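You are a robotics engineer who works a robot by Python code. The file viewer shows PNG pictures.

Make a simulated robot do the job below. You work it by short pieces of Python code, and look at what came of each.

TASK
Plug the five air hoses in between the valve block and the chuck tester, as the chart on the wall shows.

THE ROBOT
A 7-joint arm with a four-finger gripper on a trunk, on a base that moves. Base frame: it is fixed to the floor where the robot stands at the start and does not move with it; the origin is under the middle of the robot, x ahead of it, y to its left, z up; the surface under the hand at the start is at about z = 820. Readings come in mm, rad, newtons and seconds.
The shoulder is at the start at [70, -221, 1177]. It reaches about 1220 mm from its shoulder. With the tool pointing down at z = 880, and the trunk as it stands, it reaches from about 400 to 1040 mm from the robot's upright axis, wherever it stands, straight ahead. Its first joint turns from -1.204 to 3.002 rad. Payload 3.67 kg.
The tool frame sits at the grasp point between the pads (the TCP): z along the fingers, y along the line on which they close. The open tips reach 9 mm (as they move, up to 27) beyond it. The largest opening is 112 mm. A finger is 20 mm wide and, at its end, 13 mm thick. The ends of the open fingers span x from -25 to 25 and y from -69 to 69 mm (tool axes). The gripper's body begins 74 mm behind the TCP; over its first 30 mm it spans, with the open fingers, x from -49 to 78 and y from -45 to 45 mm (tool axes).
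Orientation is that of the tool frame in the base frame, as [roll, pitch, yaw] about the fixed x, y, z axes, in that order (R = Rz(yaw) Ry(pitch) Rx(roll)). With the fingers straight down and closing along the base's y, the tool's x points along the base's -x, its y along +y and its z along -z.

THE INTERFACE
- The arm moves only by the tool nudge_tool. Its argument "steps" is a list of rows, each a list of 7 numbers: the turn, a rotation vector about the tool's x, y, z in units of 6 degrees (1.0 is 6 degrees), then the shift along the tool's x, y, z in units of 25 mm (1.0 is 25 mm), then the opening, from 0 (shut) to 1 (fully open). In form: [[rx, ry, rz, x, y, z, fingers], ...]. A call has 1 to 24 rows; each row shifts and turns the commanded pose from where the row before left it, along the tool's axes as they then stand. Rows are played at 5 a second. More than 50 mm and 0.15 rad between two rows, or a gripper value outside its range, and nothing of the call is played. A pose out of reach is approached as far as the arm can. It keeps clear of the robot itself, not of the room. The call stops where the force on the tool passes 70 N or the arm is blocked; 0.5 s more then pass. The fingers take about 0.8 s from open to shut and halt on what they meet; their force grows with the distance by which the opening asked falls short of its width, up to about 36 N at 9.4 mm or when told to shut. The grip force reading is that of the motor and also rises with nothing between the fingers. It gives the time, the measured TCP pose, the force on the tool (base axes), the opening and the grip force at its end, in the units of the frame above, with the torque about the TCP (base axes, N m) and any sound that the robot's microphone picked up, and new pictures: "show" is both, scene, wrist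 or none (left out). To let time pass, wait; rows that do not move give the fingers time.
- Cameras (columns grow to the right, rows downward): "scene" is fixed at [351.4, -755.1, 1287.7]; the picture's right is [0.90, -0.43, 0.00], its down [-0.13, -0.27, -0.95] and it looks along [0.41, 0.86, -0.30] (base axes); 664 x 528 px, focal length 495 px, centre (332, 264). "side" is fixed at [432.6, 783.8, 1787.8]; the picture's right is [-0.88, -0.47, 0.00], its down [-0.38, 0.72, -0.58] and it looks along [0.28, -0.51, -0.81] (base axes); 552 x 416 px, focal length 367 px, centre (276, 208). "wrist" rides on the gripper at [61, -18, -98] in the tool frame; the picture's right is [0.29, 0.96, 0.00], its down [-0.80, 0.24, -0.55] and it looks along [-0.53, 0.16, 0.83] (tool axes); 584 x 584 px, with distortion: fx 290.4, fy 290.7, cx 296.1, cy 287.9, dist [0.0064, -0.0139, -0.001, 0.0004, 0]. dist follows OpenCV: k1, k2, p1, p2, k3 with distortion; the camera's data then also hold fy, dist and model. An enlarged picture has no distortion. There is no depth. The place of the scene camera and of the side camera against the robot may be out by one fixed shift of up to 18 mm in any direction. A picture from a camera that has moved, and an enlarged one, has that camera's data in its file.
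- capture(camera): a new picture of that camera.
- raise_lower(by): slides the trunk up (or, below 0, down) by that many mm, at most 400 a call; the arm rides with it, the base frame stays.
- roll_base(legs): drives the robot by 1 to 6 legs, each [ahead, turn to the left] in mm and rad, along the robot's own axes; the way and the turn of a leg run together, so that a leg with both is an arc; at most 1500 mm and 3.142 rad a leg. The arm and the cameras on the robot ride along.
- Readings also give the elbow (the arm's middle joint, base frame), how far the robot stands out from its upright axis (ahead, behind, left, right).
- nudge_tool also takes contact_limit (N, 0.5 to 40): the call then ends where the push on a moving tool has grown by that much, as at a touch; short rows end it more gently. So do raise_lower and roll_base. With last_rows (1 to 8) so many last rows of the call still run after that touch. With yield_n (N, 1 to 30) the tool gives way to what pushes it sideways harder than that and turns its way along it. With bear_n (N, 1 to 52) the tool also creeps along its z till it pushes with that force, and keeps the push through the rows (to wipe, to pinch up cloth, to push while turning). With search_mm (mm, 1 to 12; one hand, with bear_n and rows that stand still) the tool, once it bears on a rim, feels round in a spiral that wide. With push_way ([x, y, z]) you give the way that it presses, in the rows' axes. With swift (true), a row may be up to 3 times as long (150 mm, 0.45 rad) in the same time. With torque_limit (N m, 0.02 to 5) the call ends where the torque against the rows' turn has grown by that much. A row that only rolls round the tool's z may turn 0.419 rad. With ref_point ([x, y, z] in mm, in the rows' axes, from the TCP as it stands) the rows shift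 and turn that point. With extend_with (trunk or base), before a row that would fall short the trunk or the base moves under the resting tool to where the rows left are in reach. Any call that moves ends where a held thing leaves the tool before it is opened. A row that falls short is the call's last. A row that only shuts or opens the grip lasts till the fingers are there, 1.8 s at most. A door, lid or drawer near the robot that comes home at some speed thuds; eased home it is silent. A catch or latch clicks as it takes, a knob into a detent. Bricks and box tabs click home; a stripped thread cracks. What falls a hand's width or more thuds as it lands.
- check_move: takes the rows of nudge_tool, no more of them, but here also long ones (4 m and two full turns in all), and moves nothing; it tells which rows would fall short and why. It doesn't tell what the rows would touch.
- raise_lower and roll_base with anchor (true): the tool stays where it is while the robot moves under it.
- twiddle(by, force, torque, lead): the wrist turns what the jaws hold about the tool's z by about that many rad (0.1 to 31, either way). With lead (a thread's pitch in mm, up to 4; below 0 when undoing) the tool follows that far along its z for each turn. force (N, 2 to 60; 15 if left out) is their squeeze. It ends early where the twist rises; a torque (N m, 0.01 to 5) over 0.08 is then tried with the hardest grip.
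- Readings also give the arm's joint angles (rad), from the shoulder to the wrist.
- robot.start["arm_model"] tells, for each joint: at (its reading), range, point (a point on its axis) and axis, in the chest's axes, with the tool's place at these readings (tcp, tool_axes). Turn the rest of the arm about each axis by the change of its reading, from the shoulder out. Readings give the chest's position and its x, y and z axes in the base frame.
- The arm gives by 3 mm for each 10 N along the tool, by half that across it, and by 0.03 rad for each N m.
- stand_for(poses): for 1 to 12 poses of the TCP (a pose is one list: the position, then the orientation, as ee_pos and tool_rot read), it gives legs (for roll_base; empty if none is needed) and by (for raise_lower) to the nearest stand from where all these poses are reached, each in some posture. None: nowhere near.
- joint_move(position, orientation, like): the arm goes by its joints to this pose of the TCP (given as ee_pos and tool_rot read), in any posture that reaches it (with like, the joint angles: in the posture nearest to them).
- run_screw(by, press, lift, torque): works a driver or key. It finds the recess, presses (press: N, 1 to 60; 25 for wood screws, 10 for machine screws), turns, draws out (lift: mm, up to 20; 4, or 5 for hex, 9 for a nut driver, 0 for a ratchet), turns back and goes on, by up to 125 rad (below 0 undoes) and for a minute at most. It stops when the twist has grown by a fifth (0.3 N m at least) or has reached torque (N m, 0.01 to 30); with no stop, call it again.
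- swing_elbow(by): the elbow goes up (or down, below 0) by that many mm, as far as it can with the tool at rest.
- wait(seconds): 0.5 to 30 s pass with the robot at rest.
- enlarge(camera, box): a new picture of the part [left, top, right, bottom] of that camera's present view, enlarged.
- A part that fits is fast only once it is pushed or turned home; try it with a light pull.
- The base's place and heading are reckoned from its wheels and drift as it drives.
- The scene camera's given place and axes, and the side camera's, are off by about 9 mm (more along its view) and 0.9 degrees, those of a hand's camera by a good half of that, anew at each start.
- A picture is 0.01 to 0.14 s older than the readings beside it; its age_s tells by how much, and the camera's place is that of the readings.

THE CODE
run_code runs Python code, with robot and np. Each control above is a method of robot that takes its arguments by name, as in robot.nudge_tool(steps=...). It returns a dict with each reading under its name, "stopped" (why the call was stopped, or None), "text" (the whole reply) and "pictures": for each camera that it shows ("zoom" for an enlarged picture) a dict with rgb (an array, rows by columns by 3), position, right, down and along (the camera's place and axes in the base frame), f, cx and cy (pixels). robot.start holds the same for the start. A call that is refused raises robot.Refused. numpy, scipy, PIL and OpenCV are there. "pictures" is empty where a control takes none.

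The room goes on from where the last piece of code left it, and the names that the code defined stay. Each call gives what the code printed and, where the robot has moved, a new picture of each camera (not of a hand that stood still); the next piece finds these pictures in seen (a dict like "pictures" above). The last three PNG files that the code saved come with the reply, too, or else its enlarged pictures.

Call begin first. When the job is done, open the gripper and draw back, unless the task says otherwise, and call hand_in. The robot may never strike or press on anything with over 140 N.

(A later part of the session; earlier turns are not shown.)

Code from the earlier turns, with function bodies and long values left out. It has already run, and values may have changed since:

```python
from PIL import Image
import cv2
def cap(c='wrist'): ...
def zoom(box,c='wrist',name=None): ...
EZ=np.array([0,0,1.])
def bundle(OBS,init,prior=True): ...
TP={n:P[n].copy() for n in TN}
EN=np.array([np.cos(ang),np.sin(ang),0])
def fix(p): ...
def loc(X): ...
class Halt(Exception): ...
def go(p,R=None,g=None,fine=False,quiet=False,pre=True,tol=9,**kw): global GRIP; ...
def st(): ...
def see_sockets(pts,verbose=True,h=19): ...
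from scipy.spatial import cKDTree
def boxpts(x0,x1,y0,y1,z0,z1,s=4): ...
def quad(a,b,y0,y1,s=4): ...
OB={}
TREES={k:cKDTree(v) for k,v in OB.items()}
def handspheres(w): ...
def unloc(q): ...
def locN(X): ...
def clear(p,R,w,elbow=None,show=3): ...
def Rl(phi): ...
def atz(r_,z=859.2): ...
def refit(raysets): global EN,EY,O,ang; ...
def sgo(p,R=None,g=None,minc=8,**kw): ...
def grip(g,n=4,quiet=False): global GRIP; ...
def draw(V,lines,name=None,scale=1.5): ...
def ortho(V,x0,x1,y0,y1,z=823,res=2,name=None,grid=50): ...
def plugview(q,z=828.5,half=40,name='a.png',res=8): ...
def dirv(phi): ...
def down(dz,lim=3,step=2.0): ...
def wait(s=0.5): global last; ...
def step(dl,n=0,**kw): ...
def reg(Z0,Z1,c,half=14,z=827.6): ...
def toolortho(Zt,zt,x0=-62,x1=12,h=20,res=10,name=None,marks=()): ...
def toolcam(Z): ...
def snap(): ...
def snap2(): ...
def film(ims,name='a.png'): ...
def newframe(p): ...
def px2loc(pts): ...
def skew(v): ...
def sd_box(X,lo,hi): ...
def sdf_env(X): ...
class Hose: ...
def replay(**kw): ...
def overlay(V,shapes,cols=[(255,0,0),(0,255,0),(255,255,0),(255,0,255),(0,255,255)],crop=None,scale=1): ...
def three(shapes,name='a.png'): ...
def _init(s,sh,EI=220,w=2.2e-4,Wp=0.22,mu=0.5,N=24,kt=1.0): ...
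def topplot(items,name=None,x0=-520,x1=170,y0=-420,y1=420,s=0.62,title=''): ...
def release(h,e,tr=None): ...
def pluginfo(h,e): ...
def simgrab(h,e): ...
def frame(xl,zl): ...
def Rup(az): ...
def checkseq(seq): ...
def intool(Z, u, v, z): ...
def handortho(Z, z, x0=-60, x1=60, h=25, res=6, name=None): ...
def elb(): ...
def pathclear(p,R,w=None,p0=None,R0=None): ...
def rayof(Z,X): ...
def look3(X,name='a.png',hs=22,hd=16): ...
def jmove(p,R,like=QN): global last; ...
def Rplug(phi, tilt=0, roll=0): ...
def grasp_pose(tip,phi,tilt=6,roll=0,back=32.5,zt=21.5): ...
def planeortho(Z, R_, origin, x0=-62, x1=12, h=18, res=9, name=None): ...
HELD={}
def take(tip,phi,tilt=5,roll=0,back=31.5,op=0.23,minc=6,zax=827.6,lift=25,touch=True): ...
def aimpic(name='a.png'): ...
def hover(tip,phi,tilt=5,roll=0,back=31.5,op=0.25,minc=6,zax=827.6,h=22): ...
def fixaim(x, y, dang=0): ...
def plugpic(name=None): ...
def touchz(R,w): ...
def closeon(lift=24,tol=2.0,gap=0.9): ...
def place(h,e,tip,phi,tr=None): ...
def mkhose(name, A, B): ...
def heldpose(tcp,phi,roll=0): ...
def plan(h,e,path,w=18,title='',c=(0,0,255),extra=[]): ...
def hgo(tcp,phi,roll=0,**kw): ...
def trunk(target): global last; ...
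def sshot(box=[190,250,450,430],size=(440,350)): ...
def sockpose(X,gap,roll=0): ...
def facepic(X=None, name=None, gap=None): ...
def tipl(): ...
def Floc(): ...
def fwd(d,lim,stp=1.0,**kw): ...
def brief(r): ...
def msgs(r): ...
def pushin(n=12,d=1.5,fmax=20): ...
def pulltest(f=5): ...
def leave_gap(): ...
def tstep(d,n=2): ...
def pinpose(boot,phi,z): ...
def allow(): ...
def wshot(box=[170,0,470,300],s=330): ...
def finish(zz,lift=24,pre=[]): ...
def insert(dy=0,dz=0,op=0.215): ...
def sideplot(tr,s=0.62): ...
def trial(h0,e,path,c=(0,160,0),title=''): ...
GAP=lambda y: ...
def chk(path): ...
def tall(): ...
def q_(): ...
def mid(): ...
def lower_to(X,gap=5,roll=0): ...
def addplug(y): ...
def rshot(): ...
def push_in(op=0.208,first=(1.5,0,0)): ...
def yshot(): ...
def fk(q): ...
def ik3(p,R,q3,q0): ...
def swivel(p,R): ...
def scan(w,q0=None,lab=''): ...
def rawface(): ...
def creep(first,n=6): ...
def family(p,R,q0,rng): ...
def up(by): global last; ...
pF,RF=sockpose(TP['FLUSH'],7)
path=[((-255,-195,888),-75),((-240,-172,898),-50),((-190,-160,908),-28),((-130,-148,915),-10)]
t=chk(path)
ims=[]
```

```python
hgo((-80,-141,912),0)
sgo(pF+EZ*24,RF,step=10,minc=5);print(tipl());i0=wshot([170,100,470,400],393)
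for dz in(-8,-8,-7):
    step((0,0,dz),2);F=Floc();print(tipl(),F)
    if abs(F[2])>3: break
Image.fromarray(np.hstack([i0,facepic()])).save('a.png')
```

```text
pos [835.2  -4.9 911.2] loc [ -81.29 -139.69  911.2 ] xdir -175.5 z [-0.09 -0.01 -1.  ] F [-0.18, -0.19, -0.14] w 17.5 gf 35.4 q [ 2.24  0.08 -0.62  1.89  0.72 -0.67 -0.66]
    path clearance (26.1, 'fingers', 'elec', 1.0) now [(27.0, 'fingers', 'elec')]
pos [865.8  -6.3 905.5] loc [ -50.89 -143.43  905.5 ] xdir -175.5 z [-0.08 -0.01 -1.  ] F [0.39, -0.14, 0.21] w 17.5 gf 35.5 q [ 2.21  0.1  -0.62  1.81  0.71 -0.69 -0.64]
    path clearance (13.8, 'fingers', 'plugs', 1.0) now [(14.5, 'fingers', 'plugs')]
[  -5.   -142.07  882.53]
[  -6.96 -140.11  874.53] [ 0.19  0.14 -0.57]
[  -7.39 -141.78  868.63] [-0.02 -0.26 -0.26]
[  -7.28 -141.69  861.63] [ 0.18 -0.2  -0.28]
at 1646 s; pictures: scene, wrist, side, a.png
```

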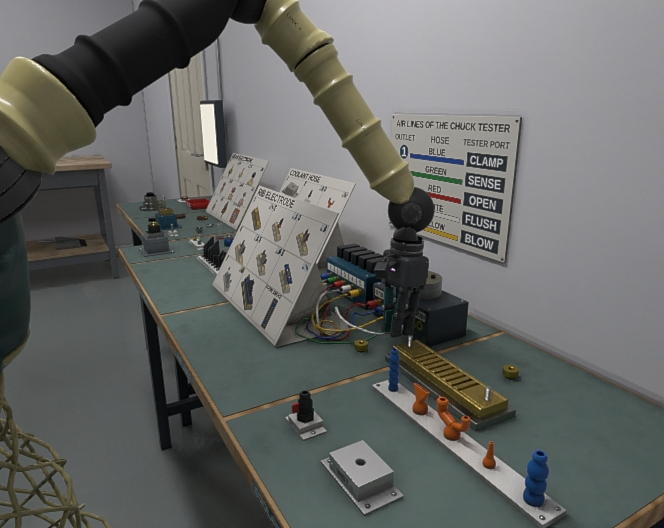

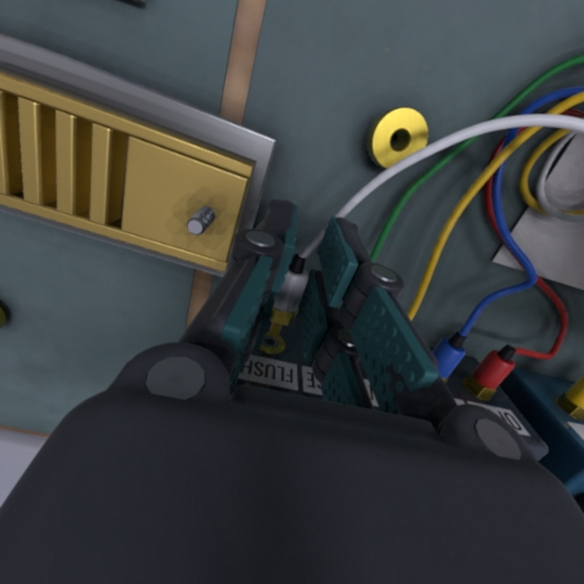

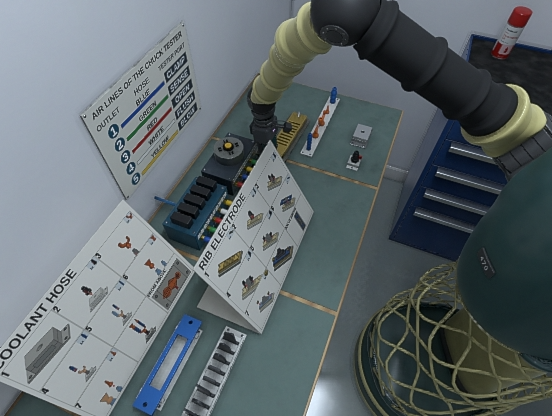

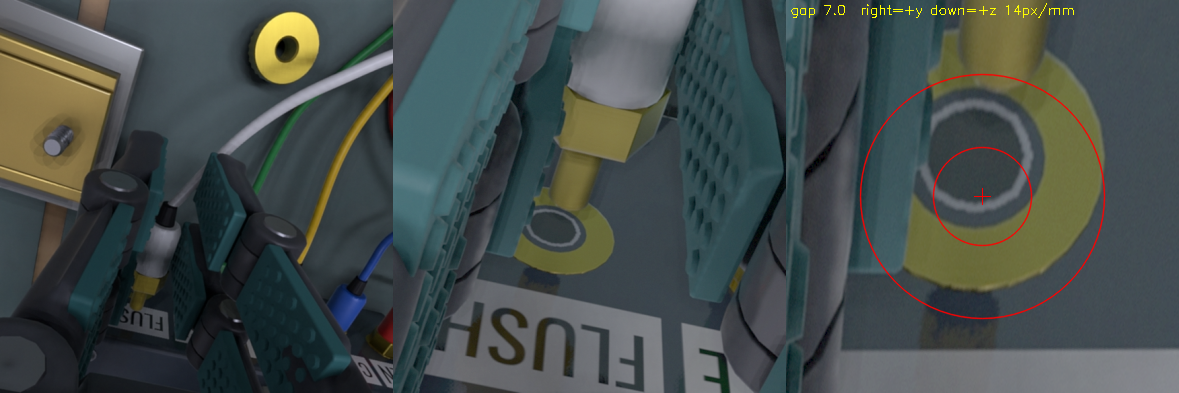

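```python
creep((3.5,-0.4,-0.9),n=4)
```

```text
0 [  -2.55 -142.76  860.43] [ 0.32 -0.13 -0.07]
1 [   0.01 -142.15  861.13] [ 0.25 -0.38 -0.05]
2 [   0.26 -142.77  860.03] [ 0.24 -0.26 -0.16]
3 [   1.03 -141.93  860.83] [-0.06 -0.47 -0.12]
at 1650 s; pictures: scene, wrist, side, b.png, a.png
```

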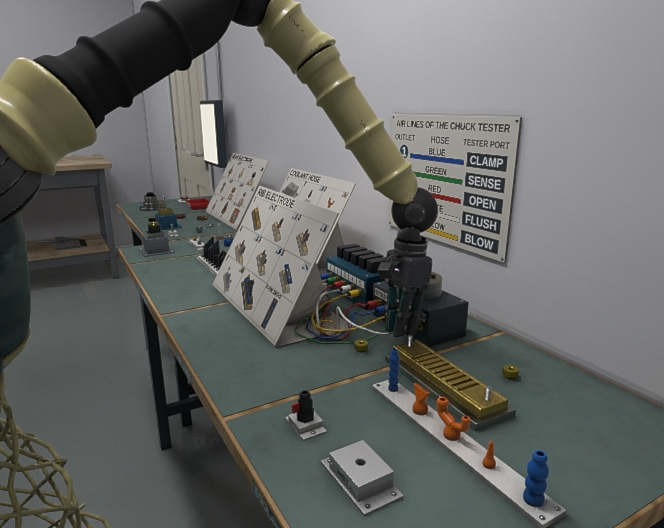

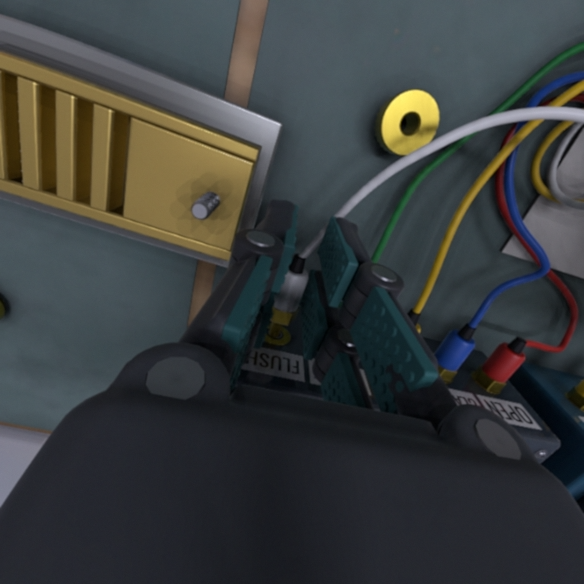

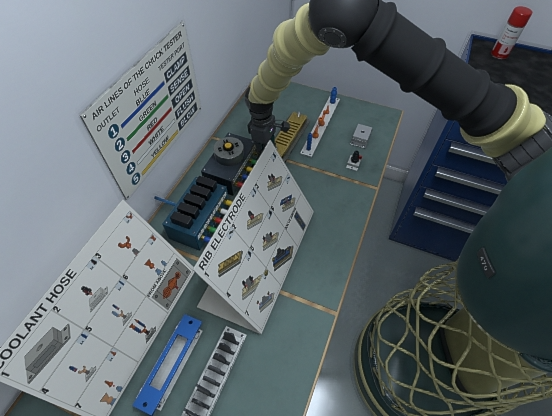

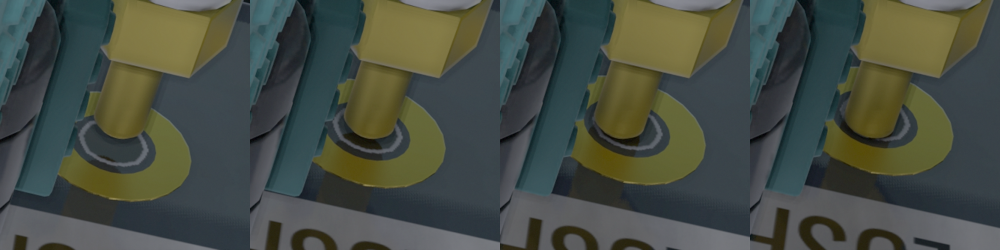

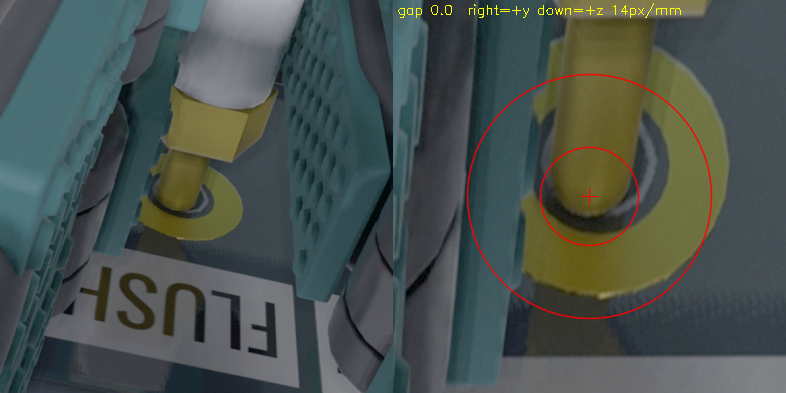

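```python
push_in(op=0.205,first=(1.2,0.4,-0.4))
```

```text
0 [   1.51 -141.57  860.84] [-1.5  -0.53 -0.55] []
1 [   3.62 -142.24  859.85] [-1.41 -0.72 -2.17] []
2 [   5.76 -142.1   858.39] [-3.28 -0.35 -1.53] []
3 [   5.49 -141.98  860.04] [-4.9  -0.41  0.33] []
10 [  13.85 -141.91  858.54] [-9.74 -1.24 -1.24] ['heard: snap']
home [  15.19 -142.06  860.06] [-18.97   1.06  -1.03] snap True
pull [  15.17 -142.08  860.08] [ 5.88 -0.86 -0.71] []
relaxed [  15.14 -142.    860.14] [-0.82  0.61  1.11]
22.9 [-0.15  0.13  0.33]
at 1676 s; pictures: scene, wrist, side, a.png
```

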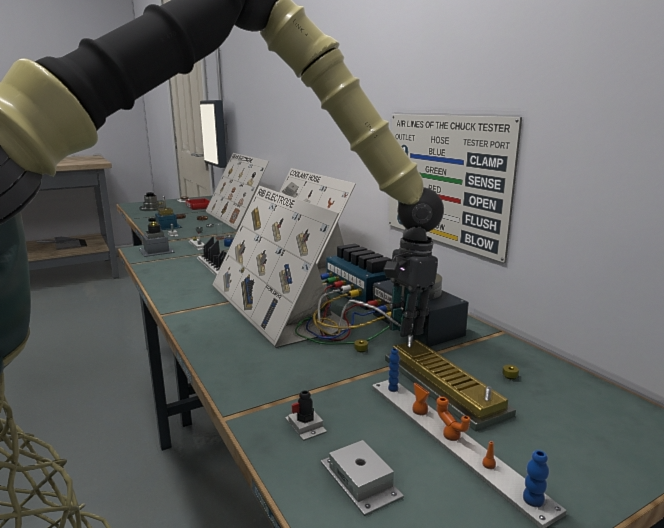

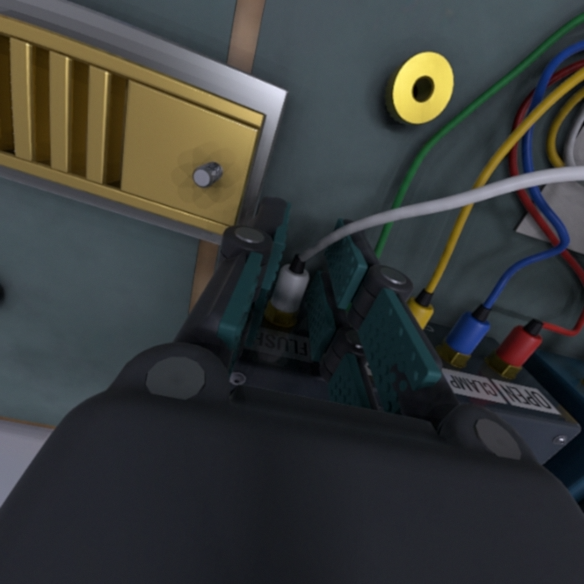

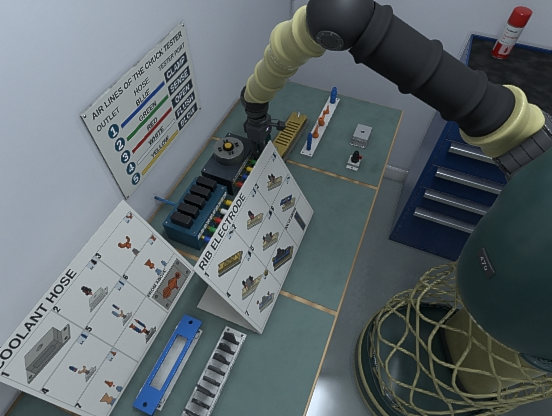

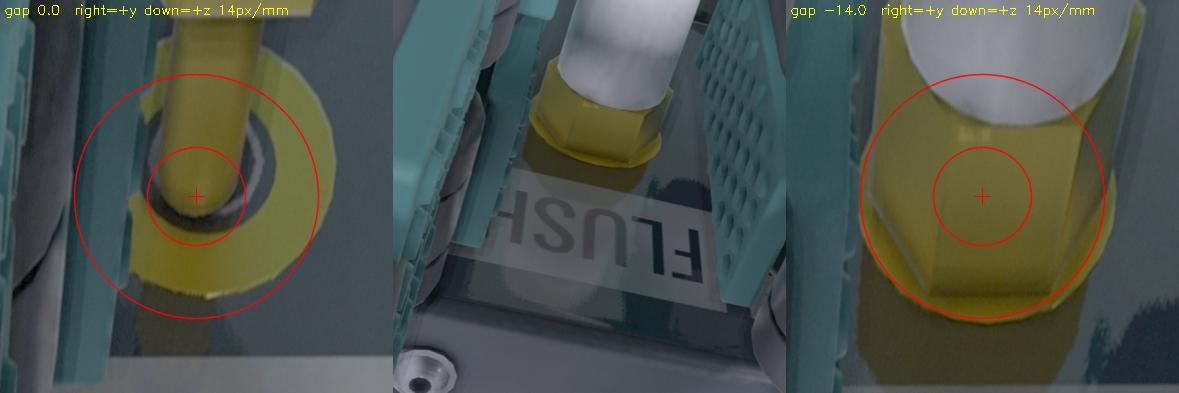

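```python
ims=[]
for d in [(0,0,10),(-1,0,10),(-2,0,12),(-3,0,14)]:
    step(d,2);print(Floc());ims.append(wshot([190,90,490,390],300))
Image.fromarray(np.hstack(ims)).save('a.png')
```

```text
[ 0.19 -0.3  -0.16]
[-0.15 -0.07  0.04]
[-0.02  0.28 -0.01]
[-0.26 -0.08  0.21]
at 1679 s; pictures: scene, wrist, side, a.png
```

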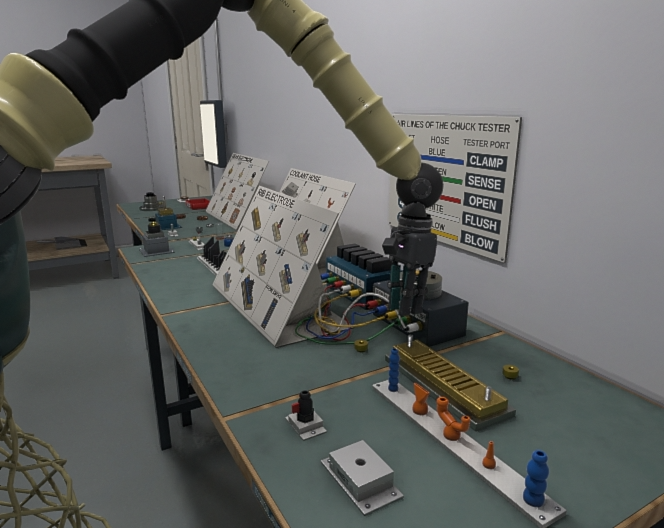

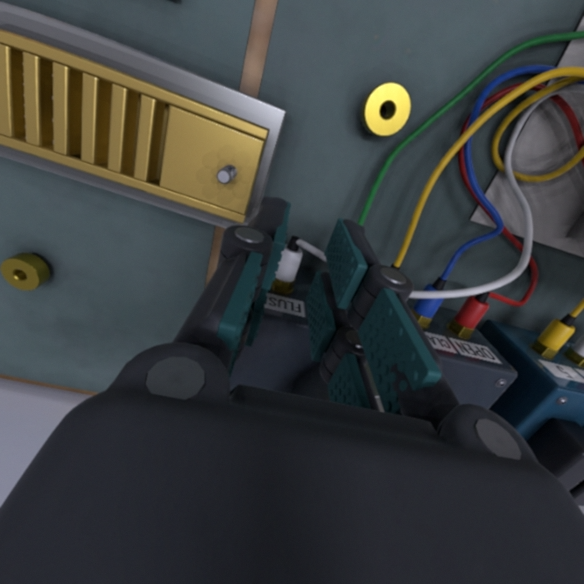

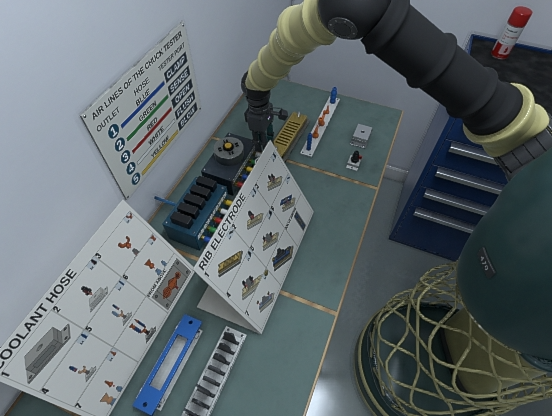

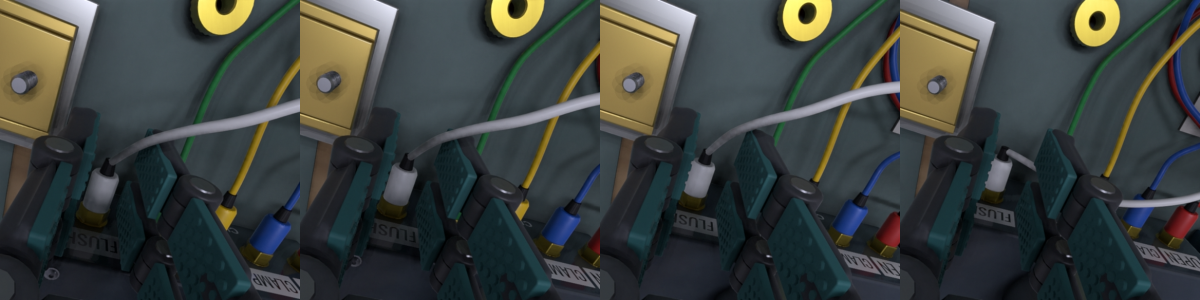

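```python
step((0,0,25),1)
sgo(unloc((-75,-170,1030)),Rplug(20,0),step=20)
grip(1.0,5,quiet=True)
sgo(unloc((-170,-260,1150)),Rplug(25,0),step=25)
wait(5)
Image.fromarray(zoom([295,250,445,370],'scene')['rgb']).save('a.png')
Image.fromarray(zoom([380,105,530,270],'scene')['rgb']).save('b.png')
Image.fromarray(zoom([180,140,280,260],'side')['rgb']).save('c.png')
```

```text
pos [ 846.5  -32.4 1032.6] loc [ -72.14 -167.97 1032.6 ] xdir -155.4 z [-0. -0. -1.] F [0.25, -0.1, -0.13] w 22.9 gf 0.0 q [ 2.46  0.08 -0.68  1.92  0.56 -0.7  -0.93]
    path clearance (40.3, 'fingers', 'tester', 0.12) now [(113.8, 'body', 'board')]
pos [ 753.4 -134.8 1147.6] loc [-172.83 -262.92 1147.6 ] xdir -150.8 z [-0.    0.01 -1.  ] F [-0.19, -0.09, -0.12] w 111.6 gf 0.1 q [ 2.72  0.06 -0.88  2.07  0.41 -0.8  -1.11]
    path clearance (84.0, 'fingers', 'board', 0.07) now [(193.0, 'fingers', 'board')]
at 1692 s; pictures: scene, wrist, side, a.png, b.png, c.png
```

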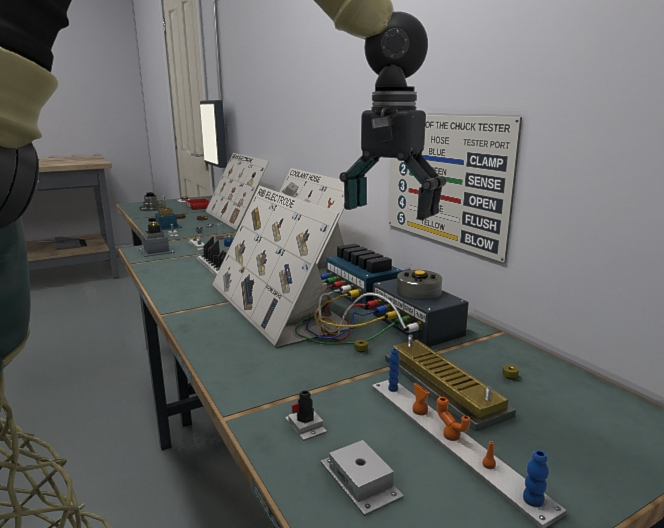

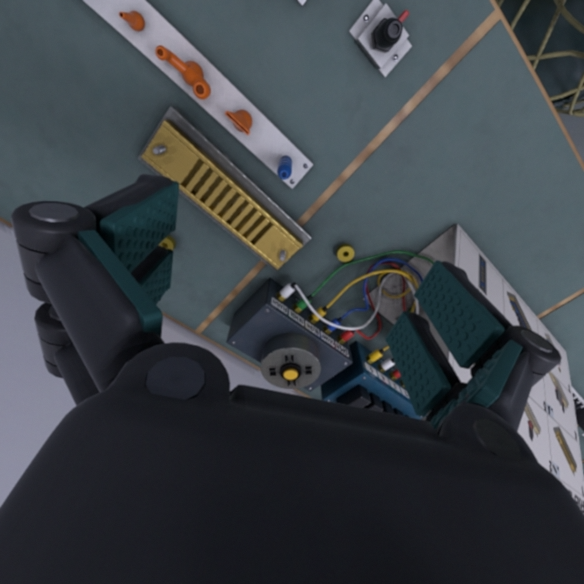

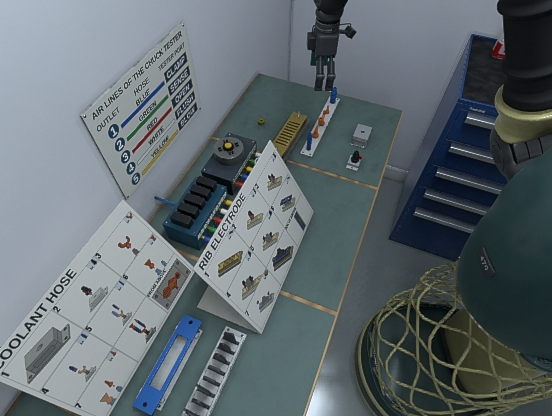

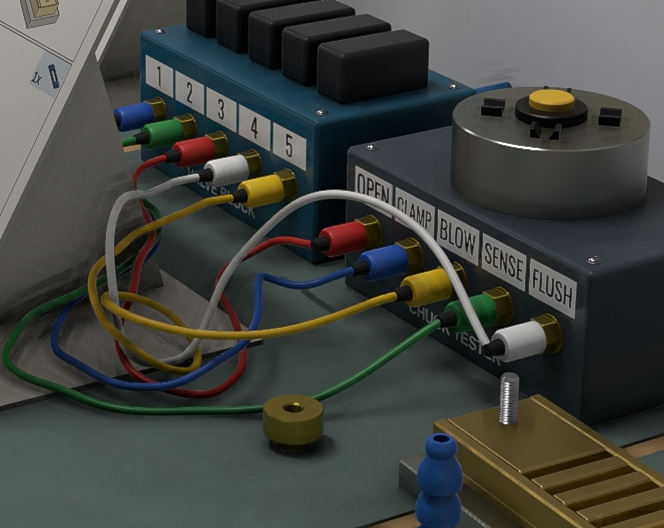

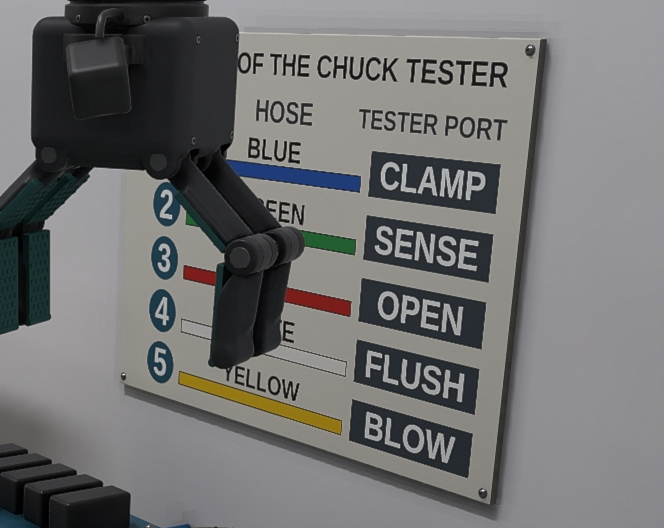

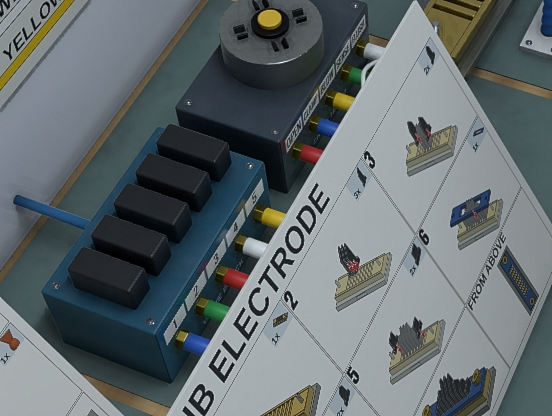

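```python
sgo(unloc((-190,-330,1300)),Rplug(25,0),step=25)
S0=robot.start['pictures'];a=cap('scene')['rgb'];b=cap('side')['rgb']
print(S0.keys())
def pair(i0,i1,box,s):
    l,t,r,bb=box;f=lambda im:cv2.resize(im[t:bb,l:r],None,fx=s,fy=s,interpolation=cv2.INTER_CUBIC)
    return np.hstack([f(i0),f(i1)])
Image.fromarray(pair(S0['scene']['rgb'],a,(190,170,600,528),1.7)).save('a.png')
if 'side' in S0: Image.fromarray(pair(S0['side']['rgb'],b,(110,60,420,416),2.0)).save('b.png')
Image.fromarray(zoom([340,320,560,500],'scene')['rgb']).save('c.png')
```

```text
pos [ 745.1 -202.9 1300.1] loc [-186.33 -330.18 1300.1 ] xdir -150.4 z [ 0. -0. -1.] F [-0.18, -0.13, -0.07] w 111.6 gf 0.1 q [ 2.73 -0.05 -1.15  1.9   0.44 -1.15 -1.28]
    path clearance (201.1, 'fingers', 'board', 0.07) now [(327.5, 'fingers', 'board')]
dict_keys(['scene', 'wrist', 'side'])
at 1694 s; pictures: scene, wrist, side, a.png, b.png, c.png
```

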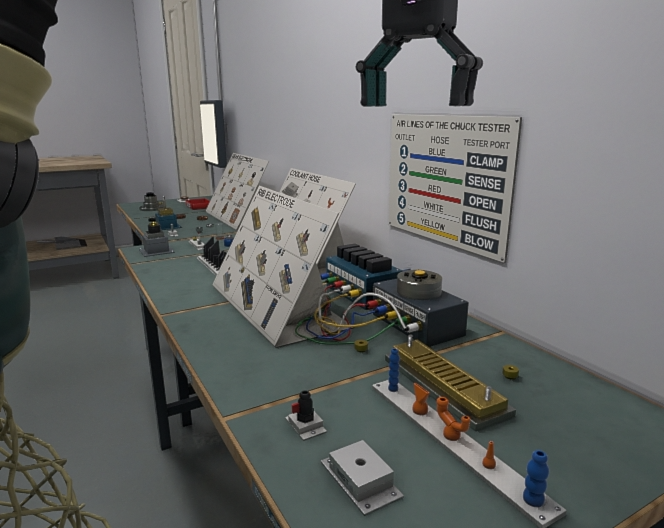

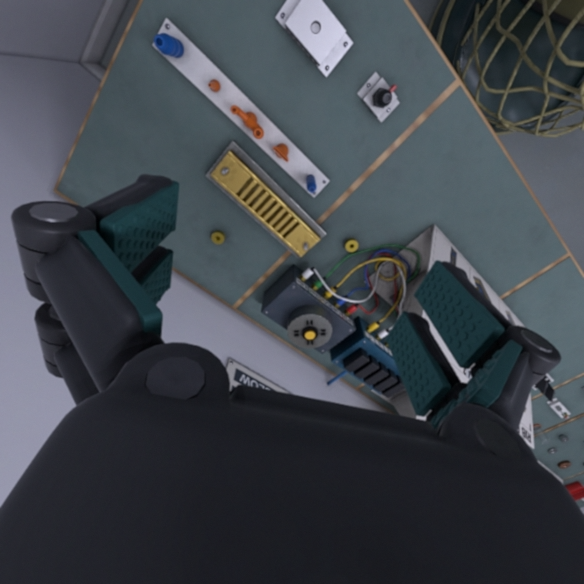

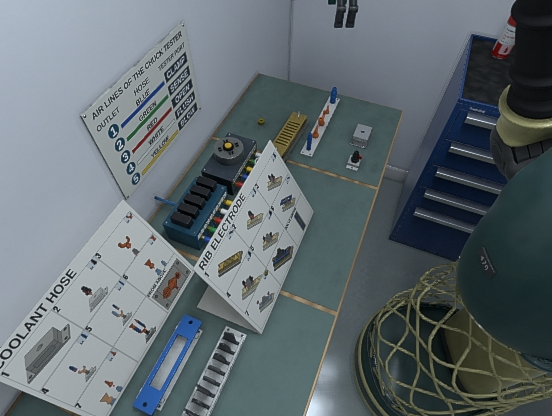

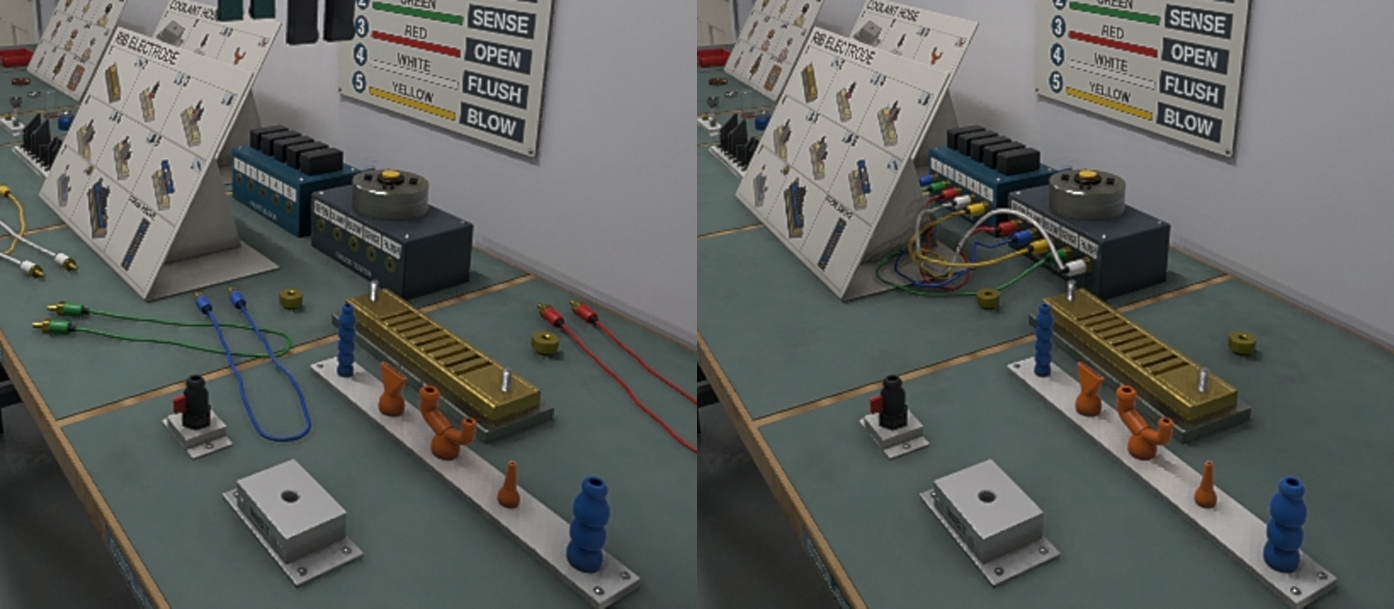

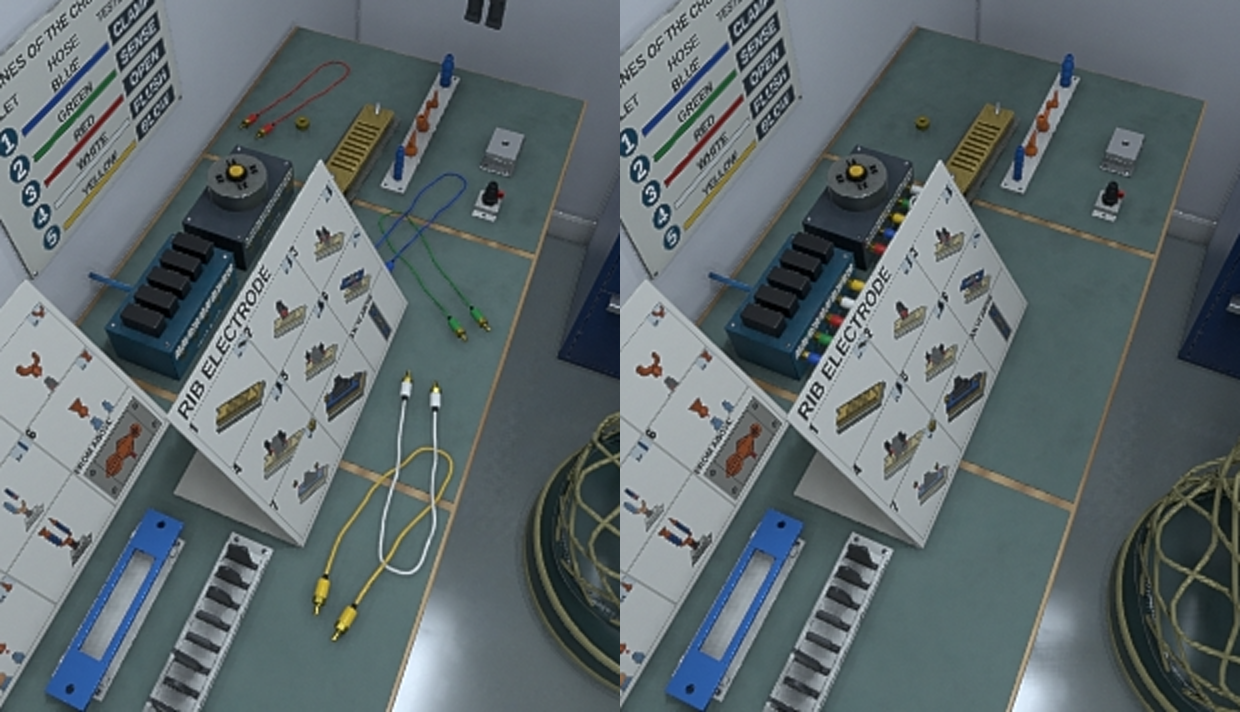

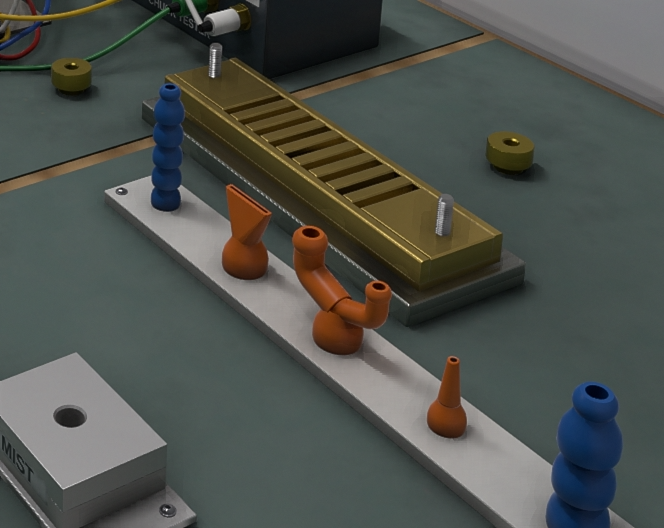

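Request:
hand_in()

```text
Handed in.
```

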